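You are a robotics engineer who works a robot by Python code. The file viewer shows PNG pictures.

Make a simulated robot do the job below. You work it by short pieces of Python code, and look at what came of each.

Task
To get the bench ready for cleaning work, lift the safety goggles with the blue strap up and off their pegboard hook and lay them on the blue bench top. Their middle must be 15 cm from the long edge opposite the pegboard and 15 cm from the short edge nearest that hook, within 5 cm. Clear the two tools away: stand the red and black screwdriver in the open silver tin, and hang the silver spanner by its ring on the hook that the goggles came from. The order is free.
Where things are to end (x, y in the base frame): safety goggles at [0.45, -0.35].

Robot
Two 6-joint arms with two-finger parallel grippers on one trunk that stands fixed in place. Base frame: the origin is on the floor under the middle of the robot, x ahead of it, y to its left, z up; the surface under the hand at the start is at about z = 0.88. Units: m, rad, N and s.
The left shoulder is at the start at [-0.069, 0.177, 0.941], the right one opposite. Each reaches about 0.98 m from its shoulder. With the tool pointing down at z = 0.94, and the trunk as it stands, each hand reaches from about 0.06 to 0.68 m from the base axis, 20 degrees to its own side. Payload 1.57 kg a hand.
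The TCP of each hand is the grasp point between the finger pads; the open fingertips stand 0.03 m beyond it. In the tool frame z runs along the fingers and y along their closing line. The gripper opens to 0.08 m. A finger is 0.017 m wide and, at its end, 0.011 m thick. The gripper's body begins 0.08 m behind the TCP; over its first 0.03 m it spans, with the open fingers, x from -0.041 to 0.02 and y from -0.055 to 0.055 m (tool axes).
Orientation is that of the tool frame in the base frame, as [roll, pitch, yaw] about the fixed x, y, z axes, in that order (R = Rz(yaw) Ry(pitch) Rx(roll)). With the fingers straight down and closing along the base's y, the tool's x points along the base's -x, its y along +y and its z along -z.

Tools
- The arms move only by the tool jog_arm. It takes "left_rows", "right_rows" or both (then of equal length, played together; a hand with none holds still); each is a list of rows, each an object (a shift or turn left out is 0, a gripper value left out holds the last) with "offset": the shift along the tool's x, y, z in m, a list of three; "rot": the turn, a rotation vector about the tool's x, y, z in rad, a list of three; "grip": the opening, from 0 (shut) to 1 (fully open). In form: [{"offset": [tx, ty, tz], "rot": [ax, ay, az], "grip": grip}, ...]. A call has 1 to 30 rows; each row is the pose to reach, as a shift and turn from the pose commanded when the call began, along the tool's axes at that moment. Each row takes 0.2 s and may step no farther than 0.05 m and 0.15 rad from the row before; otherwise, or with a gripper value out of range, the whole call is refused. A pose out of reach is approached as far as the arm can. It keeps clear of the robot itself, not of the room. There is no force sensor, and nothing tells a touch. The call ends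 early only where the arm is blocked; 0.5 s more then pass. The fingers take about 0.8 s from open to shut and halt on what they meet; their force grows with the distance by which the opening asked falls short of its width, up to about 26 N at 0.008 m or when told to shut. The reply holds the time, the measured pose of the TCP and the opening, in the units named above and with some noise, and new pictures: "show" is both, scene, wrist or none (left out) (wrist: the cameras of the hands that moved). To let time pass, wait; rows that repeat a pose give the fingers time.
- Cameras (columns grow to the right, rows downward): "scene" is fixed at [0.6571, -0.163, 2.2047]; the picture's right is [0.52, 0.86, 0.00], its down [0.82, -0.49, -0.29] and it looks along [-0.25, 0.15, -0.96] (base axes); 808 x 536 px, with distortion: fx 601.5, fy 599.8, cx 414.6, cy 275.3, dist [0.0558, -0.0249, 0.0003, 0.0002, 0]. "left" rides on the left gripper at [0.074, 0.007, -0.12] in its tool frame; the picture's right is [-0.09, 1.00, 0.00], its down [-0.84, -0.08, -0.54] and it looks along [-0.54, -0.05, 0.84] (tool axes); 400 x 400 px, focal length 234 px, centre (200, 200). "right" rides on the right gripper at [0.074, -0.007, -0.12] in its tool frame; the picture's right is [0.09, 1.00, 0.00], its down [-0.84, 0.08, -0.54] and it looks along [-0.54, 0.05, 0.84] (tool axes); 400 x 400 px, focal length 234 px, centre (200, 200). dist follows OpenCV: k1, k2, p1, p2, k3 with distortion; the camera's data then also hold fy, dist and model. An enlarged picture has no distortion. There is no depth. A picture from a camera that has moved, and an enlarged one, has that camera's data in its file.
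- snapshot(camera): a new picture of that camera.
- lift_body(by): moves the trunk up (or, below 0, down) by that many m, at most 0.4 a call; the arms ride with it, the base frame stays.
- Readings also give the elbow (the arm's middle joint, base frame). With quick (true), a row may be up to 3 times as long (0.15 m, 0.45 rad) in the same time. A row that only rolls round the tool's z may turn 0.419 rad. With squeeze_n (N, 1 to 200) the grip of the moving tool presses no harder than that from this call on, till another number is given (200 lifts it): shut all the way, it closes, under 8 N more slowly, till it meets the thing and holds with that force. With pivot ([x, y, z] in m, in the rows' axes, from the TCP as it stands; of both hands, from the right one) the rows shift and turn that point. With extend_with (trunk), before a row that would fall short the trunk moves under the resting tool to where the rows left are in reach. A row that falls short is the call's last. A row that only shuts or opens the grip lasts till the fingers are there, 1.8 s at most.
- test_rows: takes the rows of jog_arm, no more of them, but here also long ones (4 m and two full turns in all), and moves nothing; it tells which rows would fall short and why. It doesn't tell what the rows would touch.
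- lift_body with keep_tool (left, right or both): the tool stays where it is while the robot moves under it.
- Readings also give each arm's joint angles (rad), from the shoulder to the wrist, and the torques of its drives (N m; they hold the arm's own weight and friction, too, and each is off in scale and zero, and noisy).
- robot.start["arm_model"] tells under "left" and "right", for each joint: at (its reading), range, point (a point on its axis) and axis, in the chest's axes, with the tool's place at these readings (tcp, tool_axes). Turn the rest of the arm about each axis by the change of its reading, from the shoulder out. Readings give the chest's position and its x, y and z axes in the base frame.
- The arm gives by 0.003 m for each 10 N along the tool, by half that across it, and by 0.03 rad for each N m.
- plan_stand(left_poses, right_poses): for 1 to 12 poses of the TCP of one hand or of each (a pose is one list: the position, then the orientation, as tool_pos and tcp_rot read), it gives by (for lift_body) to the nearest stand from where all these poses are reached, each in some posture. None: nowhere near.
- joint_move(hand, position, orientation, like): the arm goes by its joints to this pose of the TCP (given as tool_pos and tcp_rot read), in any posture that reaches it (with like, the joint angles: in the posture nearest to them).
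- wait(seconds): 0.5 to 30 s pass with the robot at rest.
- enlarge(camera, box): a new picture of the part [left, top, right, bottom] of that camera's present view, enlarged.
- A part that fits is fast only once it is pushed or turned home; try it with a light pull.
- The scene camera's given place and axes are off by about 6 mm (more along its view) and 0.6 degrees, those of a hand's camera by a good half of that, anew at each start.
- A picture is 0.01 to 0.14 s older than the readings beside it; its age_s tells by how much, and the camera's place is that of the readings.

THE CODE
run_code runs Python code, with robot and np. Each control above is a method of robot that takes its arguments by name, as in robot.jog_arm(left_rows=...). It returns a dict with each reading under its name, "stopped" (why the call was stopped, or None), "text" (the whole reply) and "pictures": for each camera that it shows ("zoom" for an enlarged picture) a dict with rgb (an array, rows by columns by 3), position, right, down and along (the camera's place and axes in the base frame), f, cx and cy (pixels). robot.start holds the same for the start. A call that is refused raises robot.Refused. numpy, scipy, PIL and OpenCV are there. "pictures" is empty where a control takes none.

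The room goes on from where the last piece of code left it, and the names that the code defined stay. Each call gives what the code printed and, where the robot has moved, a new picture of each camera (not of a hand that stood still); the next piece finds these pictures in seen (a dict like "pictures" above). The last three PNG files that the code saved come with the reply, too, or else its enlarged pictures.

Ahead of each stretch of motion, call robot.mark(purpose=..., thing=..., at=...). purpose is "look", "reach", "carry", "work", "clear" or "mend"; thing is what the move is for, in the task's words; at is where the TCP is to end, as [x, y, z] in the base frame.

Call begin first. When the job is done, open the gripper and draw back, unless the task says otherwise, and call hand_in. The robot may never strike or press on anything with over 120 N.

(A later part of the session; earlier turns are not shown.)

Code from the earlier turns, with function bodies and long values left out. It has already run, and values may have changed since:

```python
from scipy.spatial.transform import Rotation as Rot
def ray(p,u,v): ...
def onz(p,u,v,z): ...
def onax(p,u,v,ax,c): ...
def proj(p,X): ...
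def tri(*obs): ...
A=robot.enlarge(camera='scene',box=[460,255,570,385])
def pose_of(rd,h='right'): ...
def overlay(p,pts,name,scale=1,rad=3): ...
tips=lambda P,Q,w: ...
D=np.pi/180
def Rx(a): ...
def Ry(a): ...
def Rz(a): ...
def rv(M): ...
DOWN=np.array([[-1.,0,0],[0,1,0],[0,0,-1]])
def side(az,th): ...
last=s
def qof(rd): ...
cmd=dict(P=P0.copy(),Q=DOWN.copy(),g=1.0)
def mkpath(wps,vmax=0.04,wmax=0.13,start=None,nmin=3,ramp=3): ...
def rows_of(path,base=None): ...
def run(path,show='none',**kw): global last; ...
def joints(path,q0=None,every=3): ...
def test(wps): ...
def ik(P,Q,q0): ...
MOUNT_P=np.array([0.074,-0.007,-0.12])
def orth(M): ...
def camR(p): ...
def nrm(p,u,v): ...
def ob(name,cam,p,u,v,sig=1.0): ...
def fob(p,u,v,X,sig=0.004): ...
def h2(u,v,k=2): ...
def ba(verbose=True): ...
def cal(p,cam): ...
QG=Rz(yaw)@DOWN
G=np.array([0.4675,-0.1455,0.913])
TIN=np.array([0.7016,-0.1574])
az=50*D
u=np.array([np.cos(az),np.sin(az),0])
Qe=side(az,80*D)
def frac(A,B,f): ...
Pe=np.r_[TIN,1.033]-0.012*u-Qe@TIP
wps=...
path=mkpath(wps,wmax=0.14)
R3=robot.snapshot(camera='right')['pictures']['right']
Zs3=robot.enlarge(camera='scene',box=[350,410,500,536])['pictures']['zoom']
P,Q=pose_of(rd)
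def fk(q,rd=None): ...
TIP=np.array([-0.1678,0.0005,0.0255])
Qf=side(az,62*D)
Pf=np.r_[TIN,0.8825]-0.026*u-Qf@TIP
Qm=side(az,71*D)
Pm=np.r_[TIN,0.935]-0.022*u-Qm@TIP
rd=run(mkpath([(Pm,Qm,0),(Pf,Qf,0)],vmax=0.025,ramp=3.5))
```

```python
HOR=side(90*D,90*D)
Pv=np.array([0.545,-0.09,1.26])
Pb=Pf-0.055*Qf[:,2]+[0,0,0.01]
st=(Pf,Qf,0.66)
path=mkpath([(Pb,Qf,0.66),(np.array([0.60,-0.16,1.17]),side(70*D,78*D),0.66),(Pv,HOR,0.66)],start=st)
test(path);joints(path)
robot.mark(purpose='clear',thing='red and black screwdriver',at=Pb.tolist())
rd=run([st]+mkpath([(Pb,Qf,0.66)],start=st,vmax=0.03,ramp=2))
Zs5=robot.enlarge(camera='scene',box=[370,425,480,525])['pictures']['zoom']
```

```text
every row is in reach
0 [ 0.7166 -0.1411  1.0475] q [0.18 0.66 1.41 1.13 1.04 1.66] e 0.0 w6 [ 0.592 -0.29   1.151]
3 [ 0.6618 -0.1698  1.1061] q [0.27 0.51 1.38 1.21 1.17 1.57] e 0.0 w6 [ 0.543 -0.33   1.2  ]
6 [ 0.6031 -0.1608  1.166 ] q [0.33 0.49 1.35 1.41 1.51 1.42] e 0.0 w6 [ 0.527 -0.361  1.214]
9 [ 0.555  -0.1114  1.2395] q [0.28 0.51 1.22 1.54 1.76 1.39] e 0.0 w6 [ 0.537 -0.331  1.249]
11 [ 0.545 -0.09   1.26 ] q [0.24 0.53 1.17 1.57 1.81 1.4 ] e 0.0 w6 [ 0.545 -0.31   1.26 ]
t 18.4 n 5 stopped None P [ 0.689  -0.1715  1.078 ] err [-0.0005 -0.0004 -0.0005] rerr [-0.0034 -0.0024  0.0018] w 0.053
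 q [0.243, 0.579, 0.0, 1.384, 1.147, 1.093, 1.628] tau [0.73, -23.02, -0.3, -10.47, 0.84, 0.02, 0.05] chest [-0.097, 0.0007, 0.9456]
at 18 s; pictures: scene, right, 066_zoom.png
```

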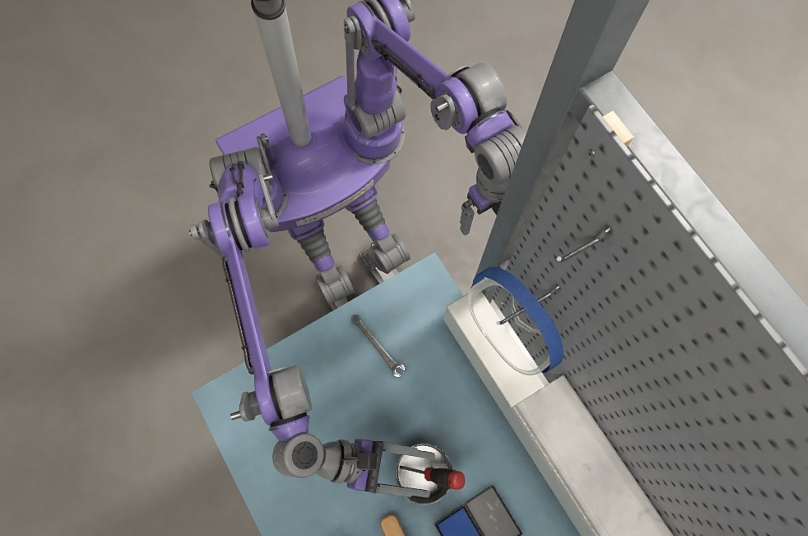

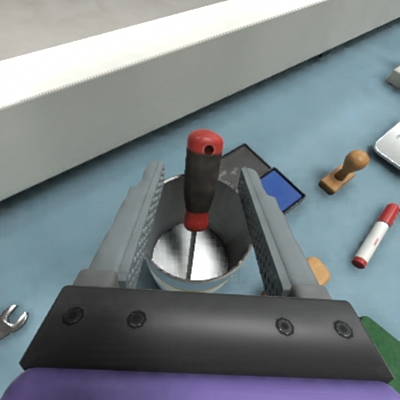

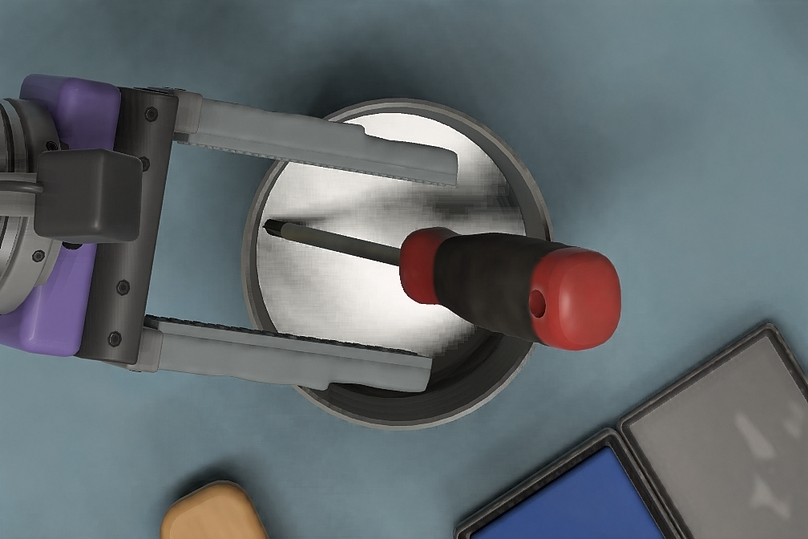

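```python
robot.mark(purpose='reach',thing='safety goggles',at=Pv.tolist())
rd=run(mkpath([(np.array([0.61,-0.155,1.17]),side(70*D,77*D),0.66),(Pv,HOR,0.66)]))
R4=robot.snapshot(camera='right')['pictures']['right']
overlay(R4,[],'a.png',2.5)
```

```text
t 20.9 n 10 stopped None P [ 0.5451 -0.088   1.2584] err [ 0.0001  0.002  -0.0016] rerr [-0.0013  0.0057  0.0008] w 0.053
 q [0.236, 0.527, 0.0, 1.173, 1.569, 1.806, 1.401] tau [1.03, -21.49, -0.2, -9.76, 1.05, 0.27, 0.11] chest [-0.0968, 0.0007, 0.9456]
at 21 s; pictures: scene, right, a.png
```

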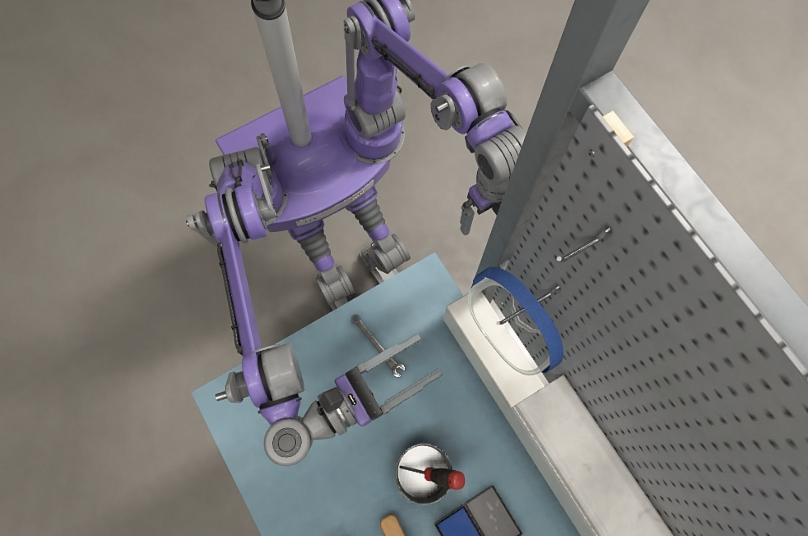

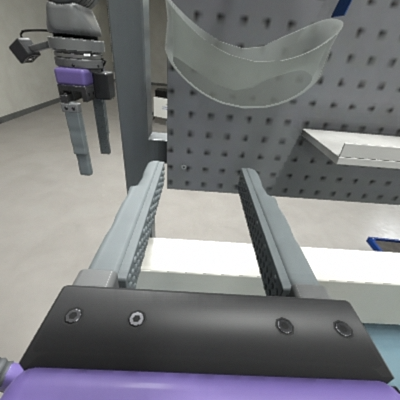

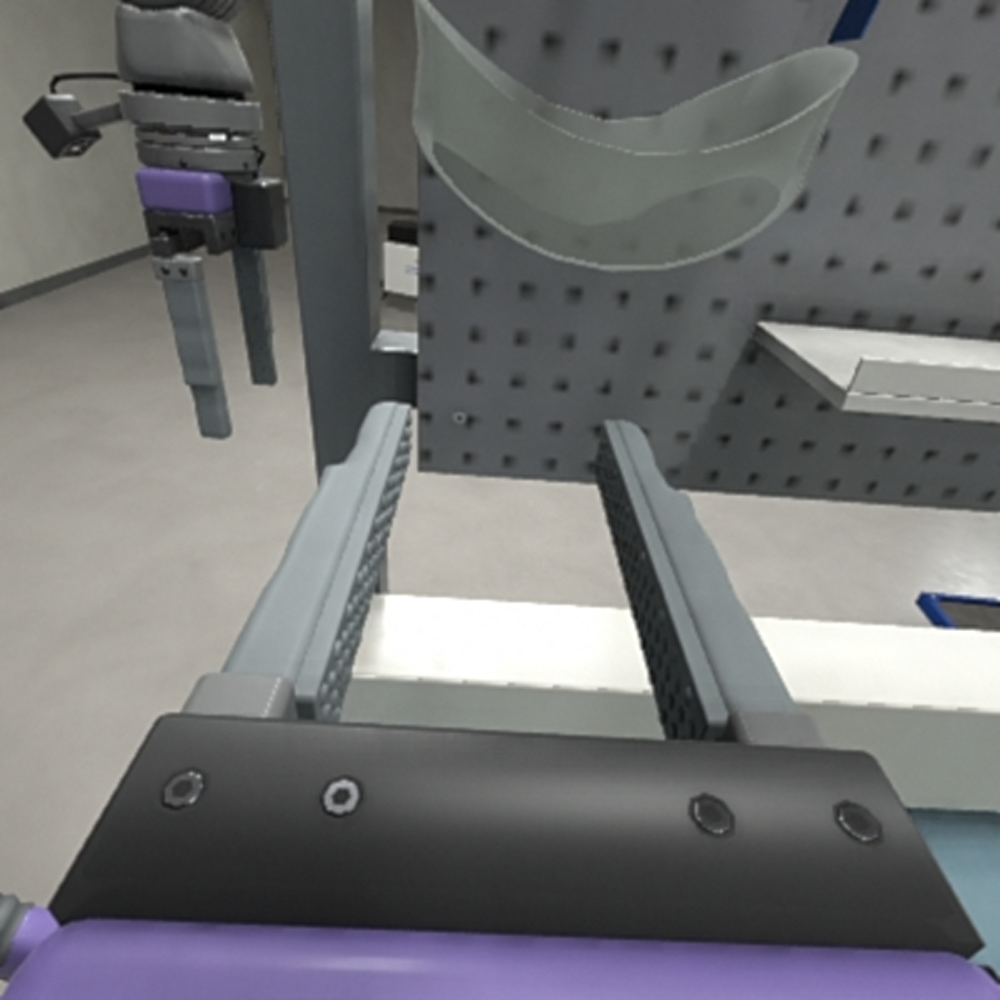

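```python
Z9=robot.enlarge(camera='right',box=[155,0,355,200])['pictures']['zoom']
Z10=robot.enlarge(camera='right',box=[280,100,380,200])['pictures']['zoom']
ZA=robot.enlarge(camera='scene',box=[460,255,595,420])['pictures']['zoom']
overlay(Z9,[],'a.png',2.5);overlay(Z10,[],'b.png',2);overlay(ZA,[],'c.png',1.5)
Az=A['pictures']['zoom']
print(tri((cal(Az,'scene'),350,200),(cal(R4,'right'),*h2(460,418,2.5))))
```

```text
(array([0.5252, 0.1049, 1.1875]), [0.0006, 0.0006])
at 21 s; pictures: a.png, b.png, c.png
```

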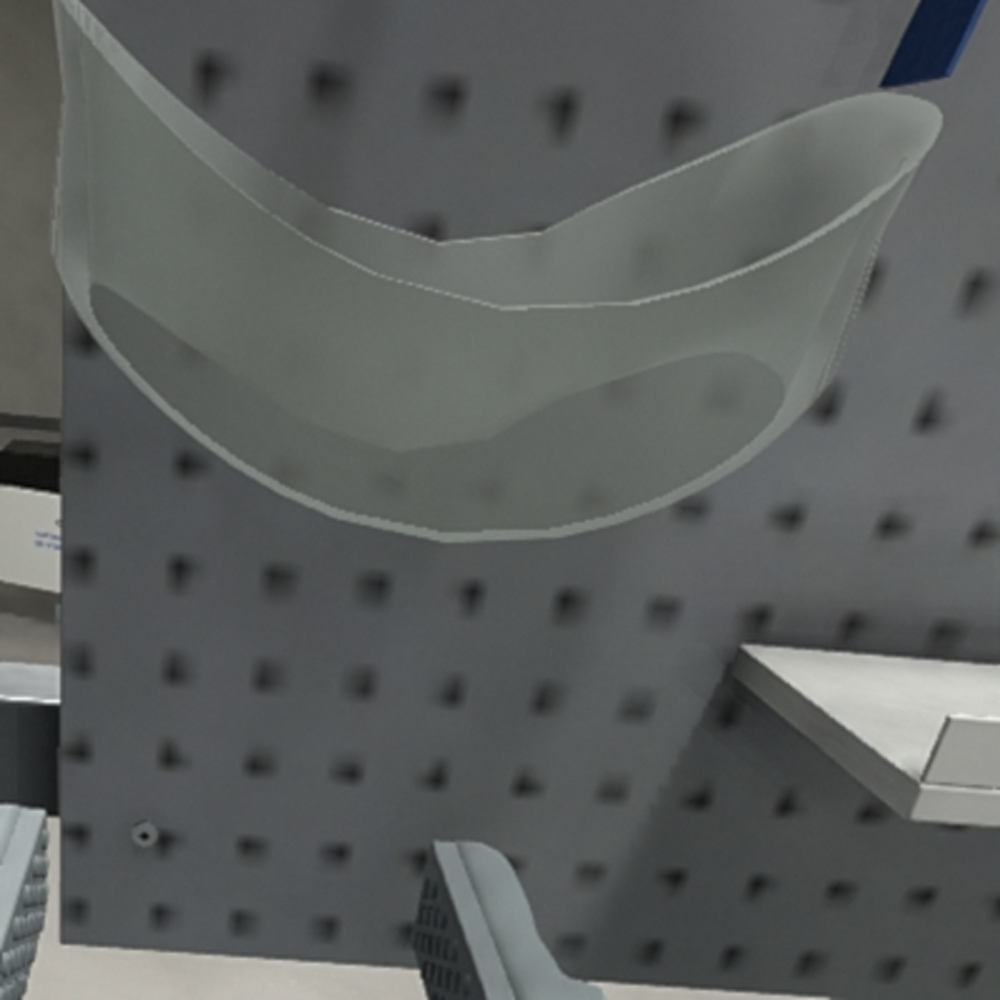

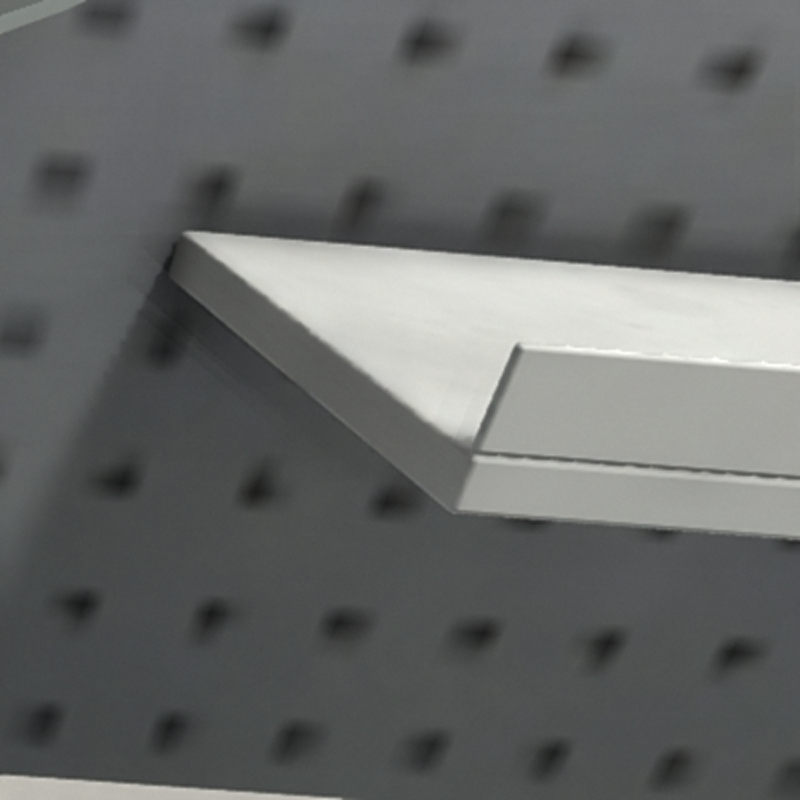

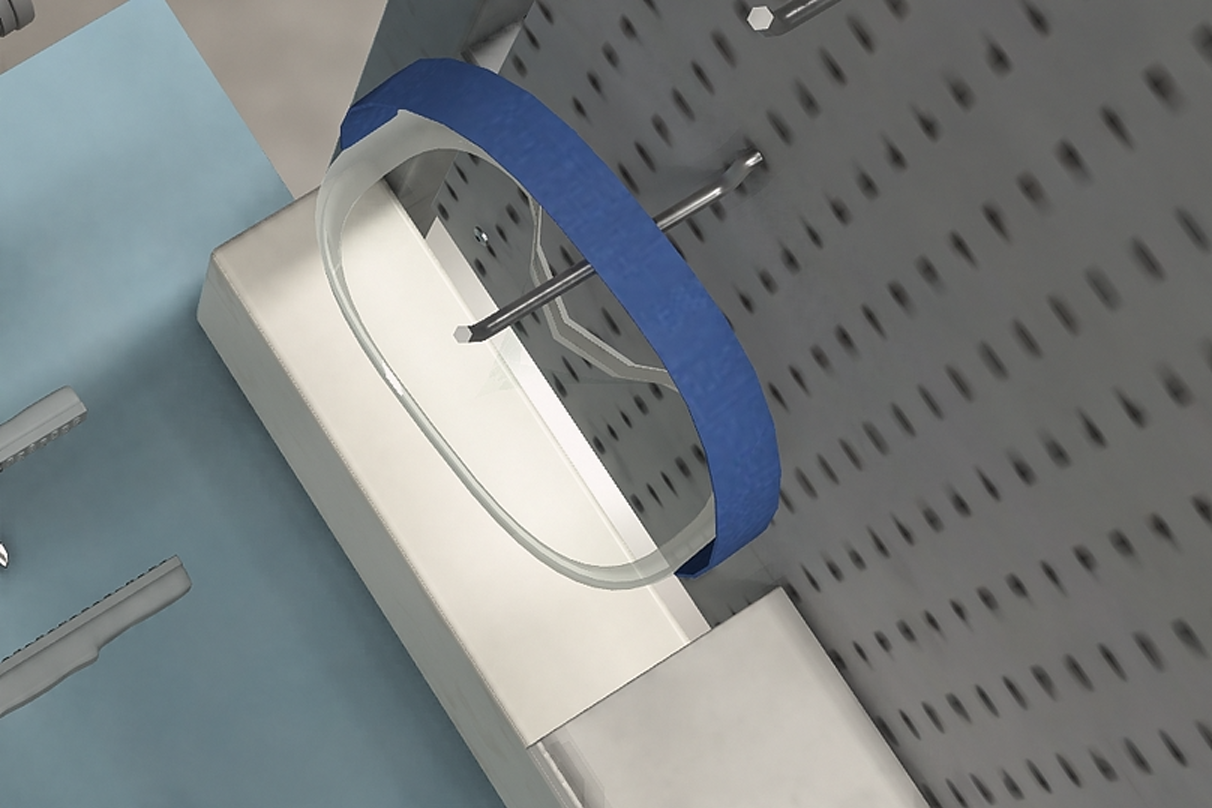

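```python
ob('screw','scene',ZA,*h2(482,236,1.5),1.5);ob('screw','right',Z9,*h2(145,834,2.5))
ob('shelfB','scene',ZA,*h2(782,587,1.5),1.5);ob('shelfB','right',Z10,*h2(187,232))
ob('shelfF','scene',ZA,*h2(528,745,1.5),2);ob('shelfF','right',Z10,*h2(518,345),1.5)
X=ba()
a=cal(ZA,'scene');b=cal(Z9,'right')
yb=X['shelfB'][1]
print('hook base',onax(a,*h2(757,156,1.5),1,yb))
for y in(0,0.01,0.02,0.03):print('tip',onax(a,*h2(463,334,1.5),1,y))
for z in(1.43,1.44,1.45,1.46):print('shaft',onz(a,*h2(483,331,1.5),z),onz(a,*h2(620,251,1.5),z),onz(a,*h2(722,186,1.5),z))
print('strap end',tri((a,*h2(679,575,1.5)),(b,*h2(950,75,2.5))),tri((a,*h2(697,578,1.5)),(b,*h2(950,75,2.5))))
print('nose',tri((a,*h2(537,252,1.5)),(b,*h2(440,243,2.5))),tri((a,*h2(565,316,1.5)),(b,*h2(545,233,2.5))),tri((a,*h2(565,316,1.5)),(b,*h2(440,243,2.5))))
for y in(0.0,0.01,0.02,0.03):print(y,'rim mid',onax(b,*h2(505,307,2.5),1,y),'lens mid',onax(b,*h2(445,541,2.5),1,y),'scene top wall',onax(a,*h2(415,410,1.5),1,y))
```

```text
cost 13.791438837670947 129
scene [ 0.0025  0.0017 -0.0054 -0.0021  0.0067  0.0027]
right [-0.0005 -0.0011  0.0004  0.0029 -0.0028  0.0037]
left [-0.0016 -0.0025  0.002   0.0036  0.0004 -0.0009]
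corner [0.3013 0.1216 0.8763] sd [0.0012 0.0015 0.0022] res [0.2, 1.0, 0.8]
hole [ 0.3725 -0.1866  0.9083] sd [0.0009 0.0007 0.0022] res [0.2, 0.6, 0.2]
hole2 [ 0.4446 -0.1478  0.9092] sd [0.0009 0.0007 0.0015] res [0.2, 0.4, 0.1]
jaw [ 0.4888 -0.094   0.8813] sd [0.001  0.0009 0.0016] res [0.9, 0.7, 0.8, 0.5, 1.2]
jawL [ 0.5009 -0.0815  0.8827] sd [0.0011 0.0009 0.0016] res [0.1, 0.7, 1.6]
ring [ 0.3453 -0.117   0.886 ] sd [0.0008 0.0008 0.0016] res [0.9, 0.4, 0.3, 0.2, 0.4, 0.3]
screw [0.5254 0.1052 1.1878] sd [0.001  0.002  0.0019] res [0.1, 0.1]
shelfB [0.682  0.1051 1.2561] sd [0.0014 0.002  0.0015] res [0.7, 0.3]
shelfF [0.6796 0.0053 1.2706] sd [0.0015 0.0018 0.0013] res [0.8, 0.3]
tip [ 0.5628 -0.1902  0.8834] sd [0.0013 0.0008 0.0018] res [0.7, 0.4, 0.3, 0.3]
fing [ 0.5 -0.7  0.4  0.4 -0.3 -0.9 -0.7  0.7]
hook base [0.582  0.1051 1.4685]
tip [0.5876 0.     1.5237]
tip [0.5831 0.01   1.4815]
tip [0.5785 0.02   1.4393]
tip [0.574  0.03   1.3971]
shaft [0.5797 0.0273 1.43  ] [0.5805 0.0715 1.43  ] [0.5799 0.1058 1.43  ]
shaft [0.5807 0.0248 1.44  ] [0.5816 0.0685 1.44  ] [0.581  0.1024 1.44  ]
shaft [0.5818 0.0224 1.45  ] [0.5826 0.0655 1.45  ] [0.582  0.0989 1.45  ]
shaft [0.5828 0.02   1.46  ] [0.5836 0.0625 1.46  ] [0.583  0.0955 1.46  ]
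strap end (array([0.6613, 0.0504, 1.3693]), [0.0001, 0.0001]) (array([0.664 , 0.0544, 1.3699]), [0.0006, 0.0006])
nose (array([0.5695, 0.0748, 1.3397]), [0.0112, 0.0112]) (array([0.5898, 0.0695, 1.3428]), [0.0105, 0.0105]) (array([0.5797, 0.0733, 1.3381]), [0.0007, 0.0007])
0.0 rim mid [0.5808 0.     1.3293] lens mid [0.5779 0.     1.2947] scene top wall [0.588  0.     1.4286]
0.01 rim mid [0.5829 0.01   1.3291] lens mid [0.5798 0.01   1.2929] scene top wall [0.5836 0.01   1.3805]
0.02 rim mid [0.5849 0.02   1.3289] lens mid [0.5817 0.02   1.291 ] scene top wall [0.5791 0.02   1.3325]
0.03 rim mid [0.587  0.03   1.3288] lens mid [0.5836 0.03   1.2892] scene top wall [0.5746 0.03   1.2844]
at 21 s; pictures: none, as the robot has not moved
```

```python
def pl(P,Q):return [*map(float,P),*Rot.from_matrix(Q).as_euler('xyz').tolist()]
QB=Rx(90*D)@DOWN;print(QB)
tests={'gog grasp':[pl([0.58,0.02,1.31],QB)],'gog lift':[pl([0.58,0.02,1.35],QB),pl([0.58,-0.07,1.35],QB)],
 'lay':[pl([0.45,-0.395,0.95],DOWN)],'spanner':[pl([0.42,-0.105,0.908],Rz(9*D)@Ry(25*D)@DOWN)]}
for th in (90,100,110,120):
    for z in (1.36,1.39,1.42): tests[f'hang {th} {z}']=[pl([0.582,-0.04,z],side(90*D,th*D))]
for k,v in tests.items(): print(k,robot.plan_stand(right_poses=v)['text'])
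print(robot.plan_stand(right_poses=tests['gog lift']+tests['lay']+tests['spanner']+tests['hang 110 1.39'])['text'])
print((Ry(25*D)@DOWN)[:,2])
```

```text
[[-1.  0.  0.]
 [ 0.  0.  1.]
 [ 0.  1. -0.]]
solution.py:74: UserWarning: Gimbal lock detected. Setting third angle to zero since it is not possible to uniquely determine all angles.
gog grasp by: 0.1
gog lift by: 0.1
lay by: 0.0
spanner by: 0.0
hang 90 1.36 by: 0.1
hang 90 1.39 by: 0.1
hang 90 1.42 by: 0.1
hang 100 1.36 by: 0.1
hang 100 1.39 by: 0.1
hang 100 1.42 by: 0.1
hang 110 1.36 by: 0.1
hang 110 1.39 by: 0.1
hang 110 1.42 by: 0.1
hang 120 1.36 by: 0.1
hang 120 1.39 by: 0.1
hang 120 1.42 by: 0.1
by: 0.1
[-0.4226  0.     -0.9063]
at 21 s; pictures: scene
```

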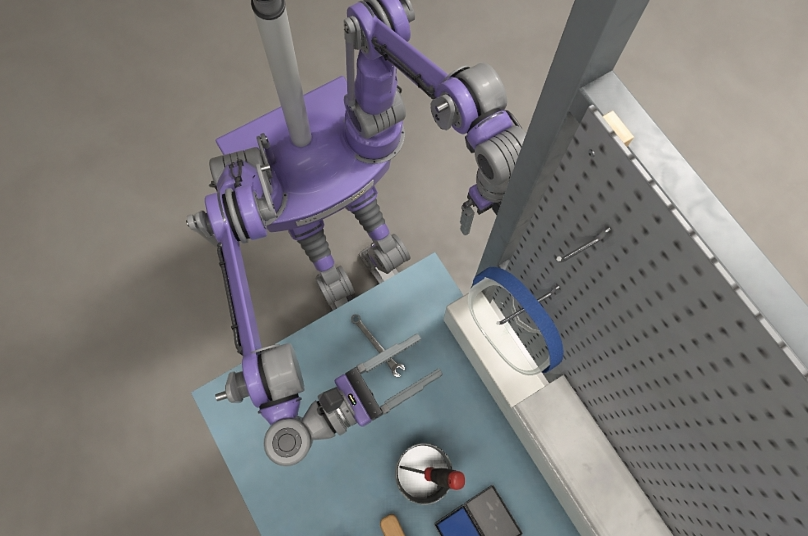

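```python
robot.mark(purpose='reach',thing='safety goggles',at=[0.545,-0.09,1.36])
rd=robot.lift_body(by=0.1,keep_tool='left');print(rd['text']);last=rd
R5=robot.snapshot(camera='right')['pictures']['right']
overlay(R5,[],'a.png',2.5)
```

```text
time_s: 23.1
left_tool_pos: [0.3657, 0.1765, 1.1803]
left_tcp_rot: [-3.141, 0.001, -3.141]
left_width: 0.0798
left_joint angles: [0.0, -0.15, 0.0, 1.422, 0.0, 1.494, 0.0]
left_joint torques: [-1.38, -8.67, 0.32, -10.88, 0.17, -0.35, -0.18]
left_elbow: [-0.0454, 0.1765, 1.3869]
right_tool_pos: [0.5426, -0.089, 1.3587]
right_tcp_rot: [2.574, -1.569, 2.136]
right_width: 0.053
right_joint angles: [0.241, 0.433, 0.0, 1.421, 1.569, 1.81, 1.492]
right_joint torques: [0.35, -19.26, -0.13, -9.77, 1.02, -0.05, 0.09]
right_elbow: [0.1402, -0.2079, 1.3413]
trunk travel left (down, up): [-0.325, 0.003]
chest position: [-0.0546, 0.0003, 1.0457]
chest axes: [[0.997, 0.0, -0.0773], [0.0, 1.0, 0.0], [0.0773, 0.0, 0.997]]
at 23 s; pictures: scene, right, a.png
```

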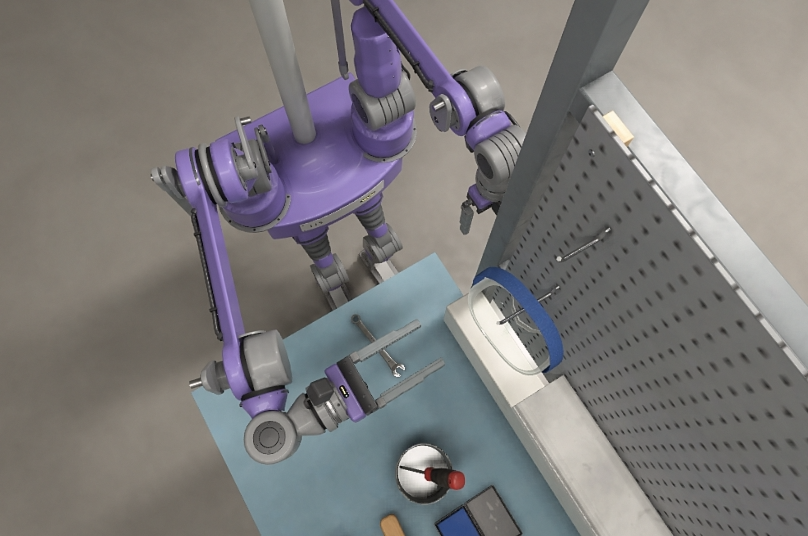

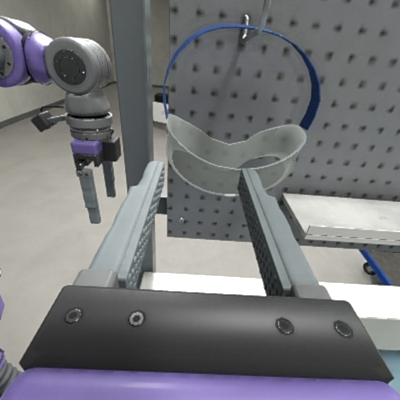

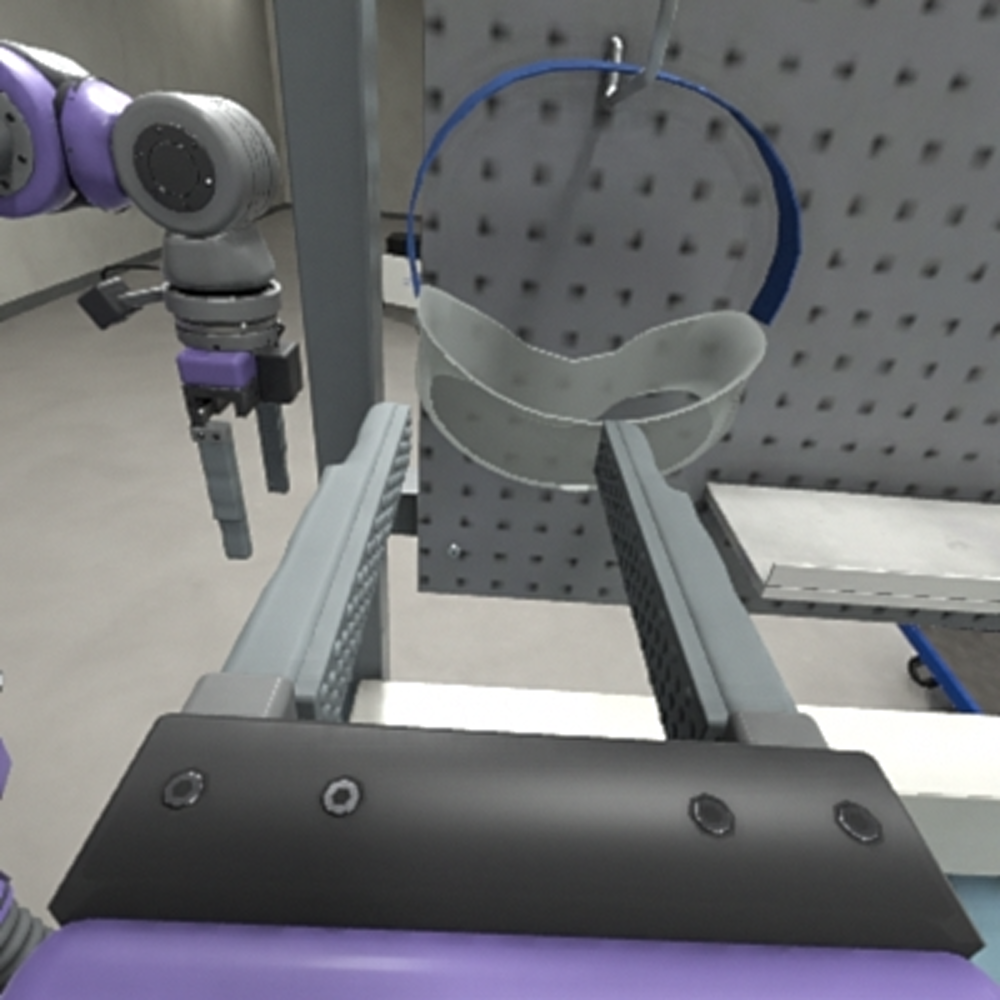

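```python
Z11=robot.enlarge(camera='right',box=[220,0,290,70])['pictures']['zoom']
Z12=robot.enlarge(camera='right',box=[160,90,320,250])['pictures']['zoom']
ZH=robot.enlarge(camera='scene',box=[488,270,578,332])['pictures']['zoom']
overlay(Z11,[],'a.png',2.5);overlay(Z12,[],'b.png',2.5);overlay(ZH,[],'c.png',1.5)
```

```text
at 23 s; pictures: a.png, b.png, c.png
```

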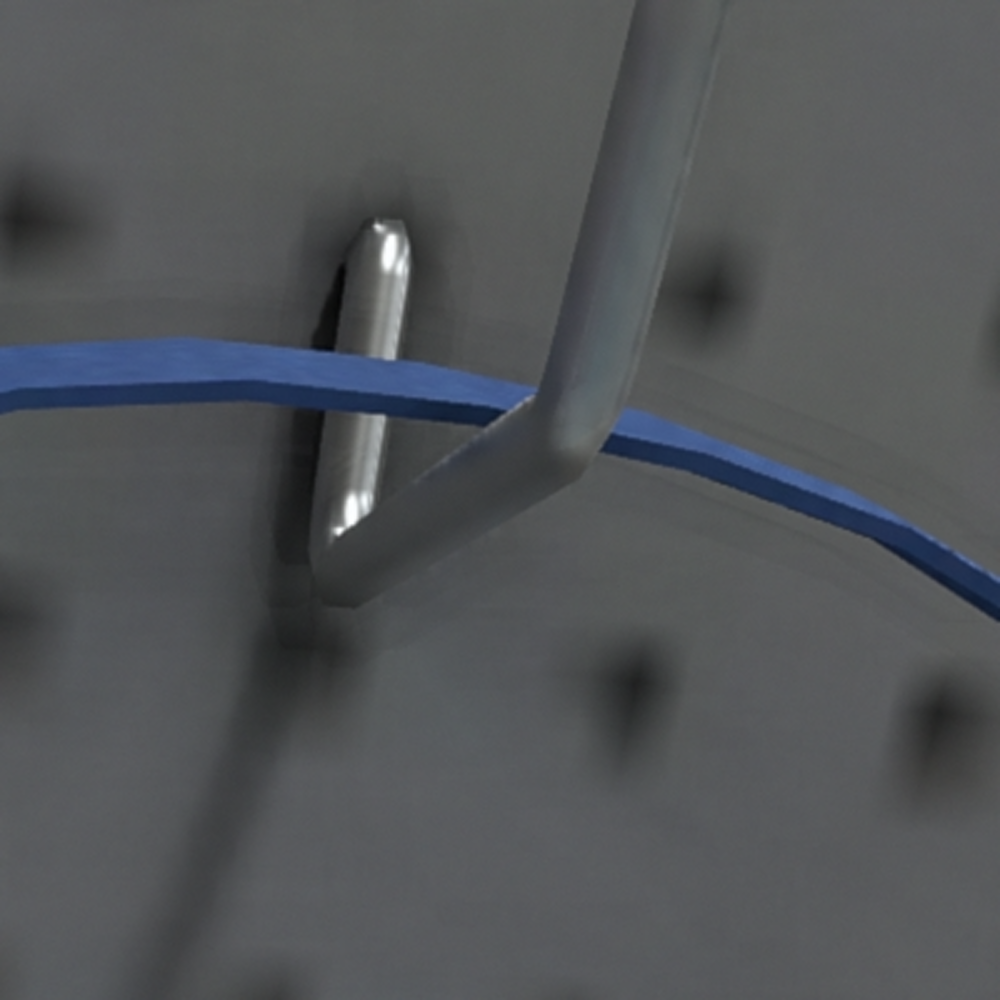

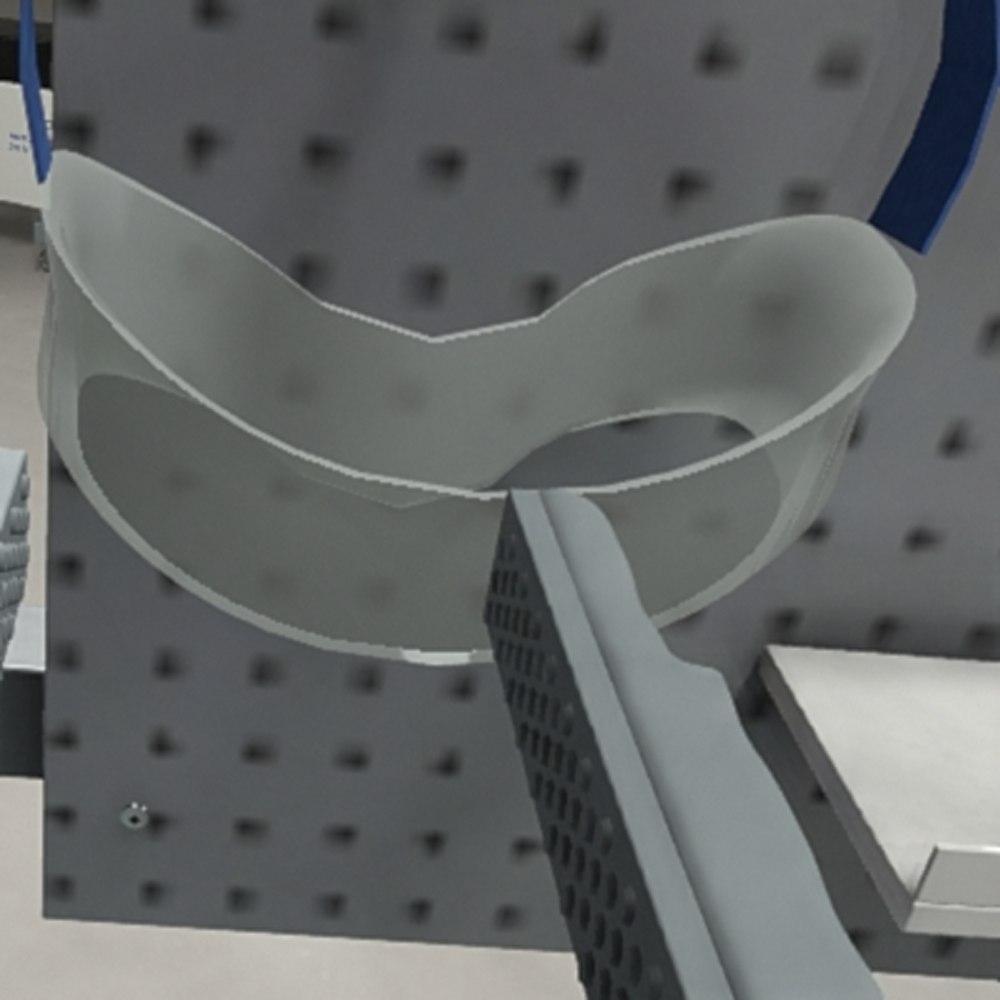

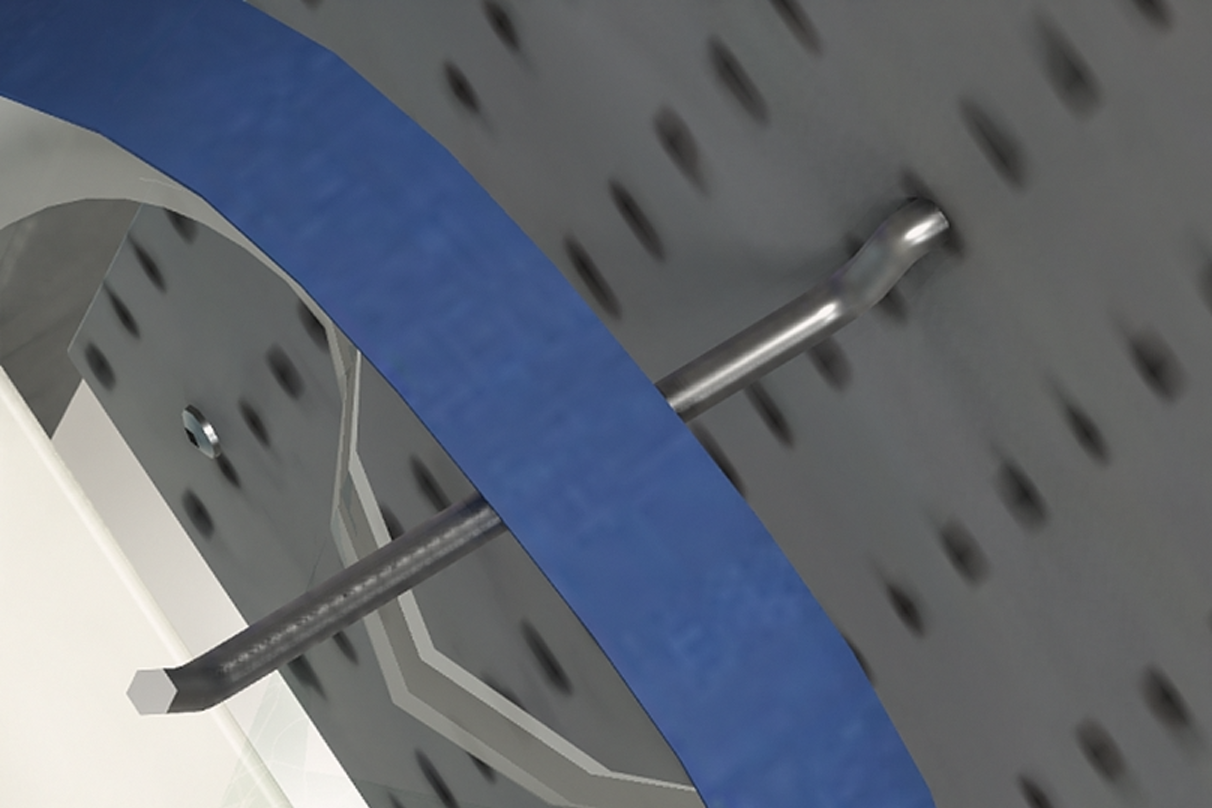

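```python
k=2.5
ob('screw','right',Z12,*h2(134,816,k));ob('screw','scene',ZH,*h2(200,433,1.5),2)
ob('shelfB','right',Z12,*h2(768,646,k));ob('shelfF','right',Z12,*h2(937,847,k),1.5)
ob('nose','right',Z12,*h2(436,341,k));ob('nose','right',Z9,*h2(440,243,k));ob('nose','scene',ZH,*h2(425,652,1.5),6)
ob('rim','right',Z12,*h2(487,496,k),1.5);ob('rim','right',Z9,*h2(505,307,k),1.5)
ob('lens','right',Z12,*h2(405,659,k),2);ob('lens','right',Z9,*h2(445,541,k),2)
ob('strapend','right',Z12,*h2(924,253,k));ob('strapend','right',Z9,*h2(950,75,k));ob('strapend','scene',ZA,*h2(679,575,1.5),3)
ob('strapend2','right',Z12,*h2(869,222,k));ob('strapend2','right',Z9,*h2(881,86,k))
ob('bend','right',Z11,*h2(578,432,k),4);ob('bend','scene',ZH,*h2(195,688,1.5),5)
ob('root','right',Z11,*h2(343,565,k),4);ob('root','scene',ZH,*h2(848,300,1.5),6)
ob('top','right',Z11,*h2(383,248,k),4);ob('top','scene',ZH,*h2(918,222,1.5),6)
X=ba()
a=cal(ZH,'scene');b=cal(Z11,'right')
for z in np.arange(1.45,1.51,0.01):
    t=onz(a,*h2(153,692,1.5),z);print(t,(proj(b,t)+.5)*k-.5)
print('line in picture: (588,400) -> (681,0)')
print('dia',np.linalg.norm(onax(b,*h2(636,0,k),1,.015)-onax(b,*h2(728,0,k),1,.015)),onax(b,*h2(681,0,k),1,.015),np.linalg.norm(onz(a,*h2(127,692,1.5),1.475)-onz(a,*h2(178,692,1.5),1.475)))
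b=cal(Z12,'right')
print('far rim',[onax(b,*h2(*uv,k),2,1.36) for uv in [(770,219),(830,215),(150,190)]])
```

```text
cost 23.978187193624855 179
scene [ 0.0037  0.0028 -0.0062 -0.0012  0.0059  0.0026]
right [-0.0006 -0.0012  0.0003  0.0025 -0.0024  0.0036]
left [-0.0015 -0.0025  0.0019  0.0035  0.0005 -0.0009]
bend [0.5825 0.0212 1.4513] sd [0.001  0.0018 0.0011] res [0.0, 0.0]
corner [0.3013 0.1217 0.8763] sd [0.0011 0.0014 0.0022] res [0.2, 1.0, 0.8]
hole [ 0.3725 -0.1866  0.9081] sd [0.0008 0.0007 0.0022] res [0.2, 0.6, 0.2]
hole2 [ 0.4447 -0.1477  0.9092] sd [0.0009 0.0006 0.0015] res [0.2, 0.4, 0.1]
jaw [ 0.4889 -0.0939  0.8813] sd [0.001  0.0008 0.0016] res [0.9, 0.6, 0.8, 0.5, 1.2]
jawL [ 0.501  -0.0813  0.8827] sd [0.001  0.0009 0.0015] res [0.1, 0.7, 1.7]
lens [0.581  0.0293 1.2896] sd [0.0012 0.0038 0.0018] res [2.8, 2.8]
nose [0.581  0.0732 1.338 ] sd [0.0009 0.0019 0.0011] res [0.9, 0.7, 0.4]
rim [0.5857 0.021  1.329 ] sd [0.001  0.0026 0.0011] res [0.6, 0.6]
ring [ 0.3454 -0.1169  0.8859] sd [0.0007 0.0008 0.0016] res [0.9, 0.4, 0.2, 0.2, 0.4, 0.3]
root [0.5829 0.1007 1.4474] sd [0.0011 0.0021 0.0012] res [0.2, 0.2]
screw [0.5258 0.1051 1.1879] sd [0.0008 0.0017 0.0018] res [0.4, 0.1, 0.1, 0.3]
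shelfB [0.6825 0.1054 1.256 ] sd [0.0013 0.0019 0.0014] res [0.6, 0.2, 0.2]
shelfF [0.6803 0.006  1.2707] sd [0.0013 0.0016 0.0012] res [1.0, 0.5, 1.0]
strapend [0.6617 0.0505 1.3695] sd [0.0012 0.0018 0.001 ] res [0.2, 0.2, 0.2]
strapend2 [0.6584 0.0692 1.3695] sd [0.0014 0.0025 0.001 ] res [0.1, 0.1]
tip [ 0.563  -0.1901  0.8834] sd [0.0013 0.0008 0.0018] res [0.6, 0.3, 0.3, 0.3]
top [0.5824 0.1044 1.4671] sd [0.0011 0.0021 0.0013] res [0.2, 0.3]
fing [ 0.6 -0.7  0.5  0.4 -0.3 -0.9 -0.7  0.7]
[0.5806 0.0178 1.45  ] [550.7796 451.6747]
[0.5816 0.0154 1.46  ] [622.4654 220.4916]
[0.5827 0.013  1.47  ] [700.331  -30.6212]
[0.5838 0.0107 1.48  ] [ 785.2116 -304.3569]
[0.5849 0.0083 1.49  ] [ 878.0998 -603.9169]
[0.586  0.0059 1.5   ] [ 980.185  -933.1366]
[0.5871 0.0036 1.51  ] [ 1092.9042 -1296.6503]
line in picture: (588,400) -> (681,0)
dia 0.00475049251915545 [0.5824 0.015  1.469 ] 0.0048876428878909285
far rim [array([0.6529, 0.1047, 1.36  ]), array([0.6689, 0.1132, 1.36  ]), array([0.5225, 0.082 , 1.36  ])]
at 23 s; pictures: none, as the robot has not moved
```

```python
def est(rd,p=None):
    P,Q=pose_of(rd);L=[P,fk(qof(rd),rd)[0]]
    if p is not None:L.append(np.array(p['position'])-Q@MOUNT_P)
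    return np.mean(L,axis=0),np.array(L)
print(est(last,R5))
cmd.update(P=est(last,R5)[0]+[0,-0.001,0.001],Q=HOR,g=0.66)
GG=np.array([0.582,0.022,1.3095])
Pp=GG+[0,-0.055,0]
path=mkpath([(Pp,QB,0.9)],wmax=0.145,ramp=2.5);test(path+[(GG,QB,.9),(GG+[0,0,.045],QB,.9),(GG+[0,-.09,.045],QB,.9)])
robot.mark(purpose='reach',thing='safety goggles',at=GG.tolist())
rd=run(path)
R6=robot.snapshot(camera='right')['pictures']['right']
print(est(rd,R6))
overlay(cal(R6,'right'),tips(GG,QB,0.072)+[X['rim'],X['lens'],X['nose']],'a.png',2.5)
```

```text
(array([ 0.5431, -0.0896,  1.3589]), array([[ 0.5426, -0.089 ,  1.3587],
       [ 0.543 , -0.0893,  1.3589],
       [ 0.5438, -0.0905,  1.3592]]))
every row is in reach
t 26.0 n 13 stopped None P [ 0.5834 -0.0304  1.3089] err [ 0.0014  0.0026 -0.0006] rerr [ 0.0058 -0.001   0.0006] w 0.0717
 q [0.127, 0.529, 0.0, 1.525, 1.574, 1.702, -0.077] tau [-0.38, -20.8, -0.24, -9.9, 1.05, 0.01, 0.06] chest [-0.0522, 0.0007, 1.0447]
(array([ 0.5838, -0.0313,  1.3084]), array([[ 0.5834, -0.0304,  1.3089],
       [ 0.5843, -0.0306,  1.3075],
       [ 0.5837, -0.0328,  1.3087]]))
at 26 s; pictures: scene, right, a.png
```

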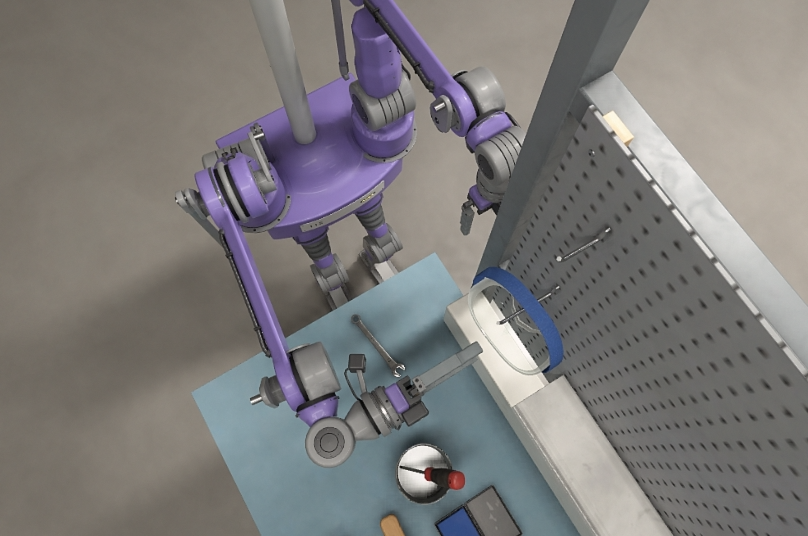

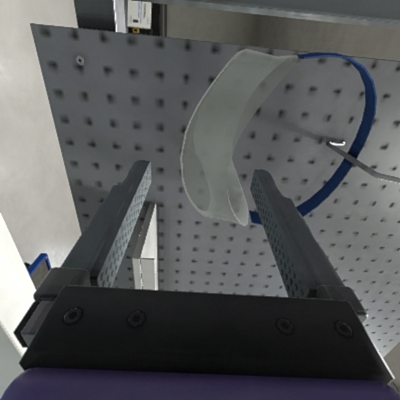

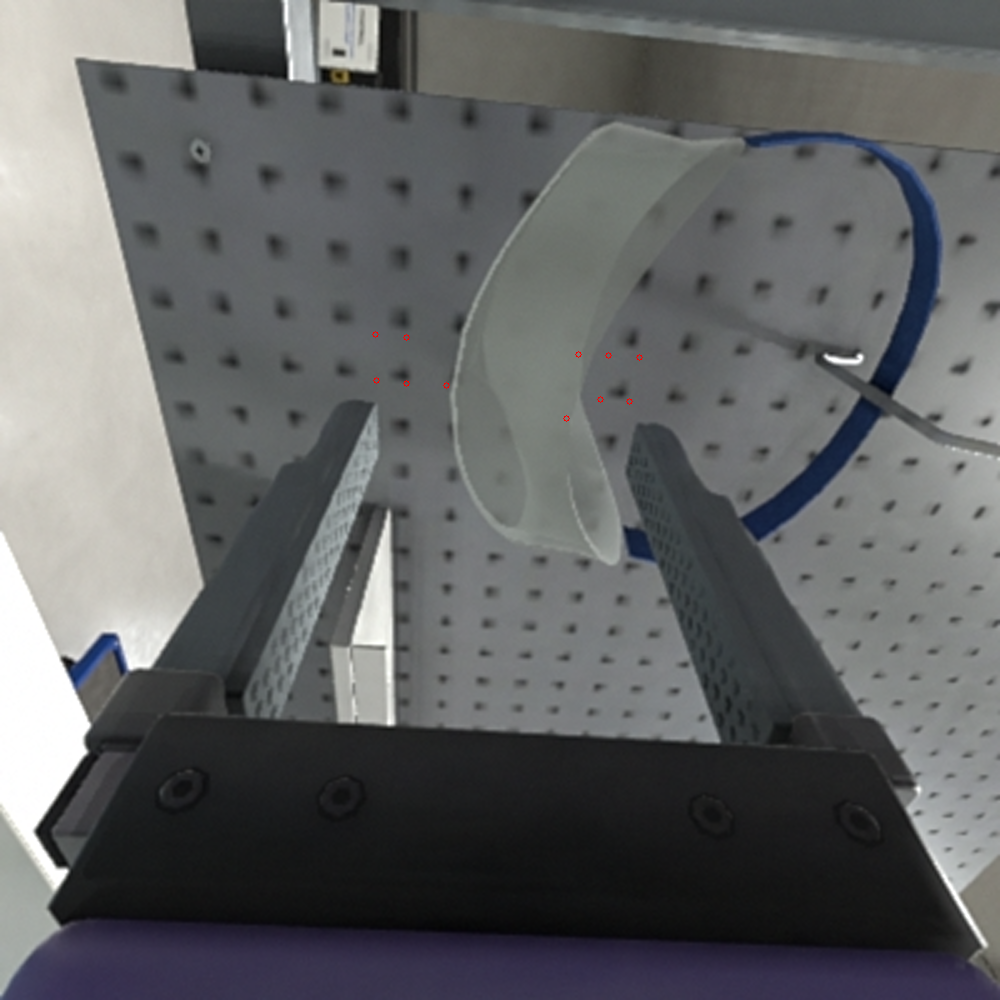

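```python
Z13=robot.enlarge(camera='right',box=[315,115,400,200])['pictures']['zoom']
Z14=robot.enlarge(camera='right',box=[20,10,120,110])['pictures']['zoom']
cmd['P']=cmd['P']+[0.0015,0.001,-0.0003]
GG=np.array([0.582,0.021,1.3105])
robot.mark(purpose='reach',thing='safety goggles',at=GG.tolist())
rd=run(mkpath([(GG,QB,0.9)],vmax=0.025)+[(GG,QB,0.0)],squeeze_n=7.5)
R7=robot.snapshot(camera='right')['pictures']['right']
overlay(Z13,[],'a.png',2);overlay(Z14,[],'b.png',1.5);overlay(R7,[],'c.png',2.5)
```

```text
t 32.4 n 6 stopped None P [0.5817 0.0212 1.3151] err [-0.0003  0.0002  0.0046] rerr [ 0.0148 -0.     -0.0016] w 0.0495
 q [0.038, 0.506, 0.0, 1.529, 1.585, 1.609, -0.077] tau [0.0, -18.84, -0.27, -6.65, -1.68, 0.04, 0.01] chest [-0.0534, 0.0001, 1.0458]
at 33 s; pictures: scene, right, a.png, b.png, c.png
```

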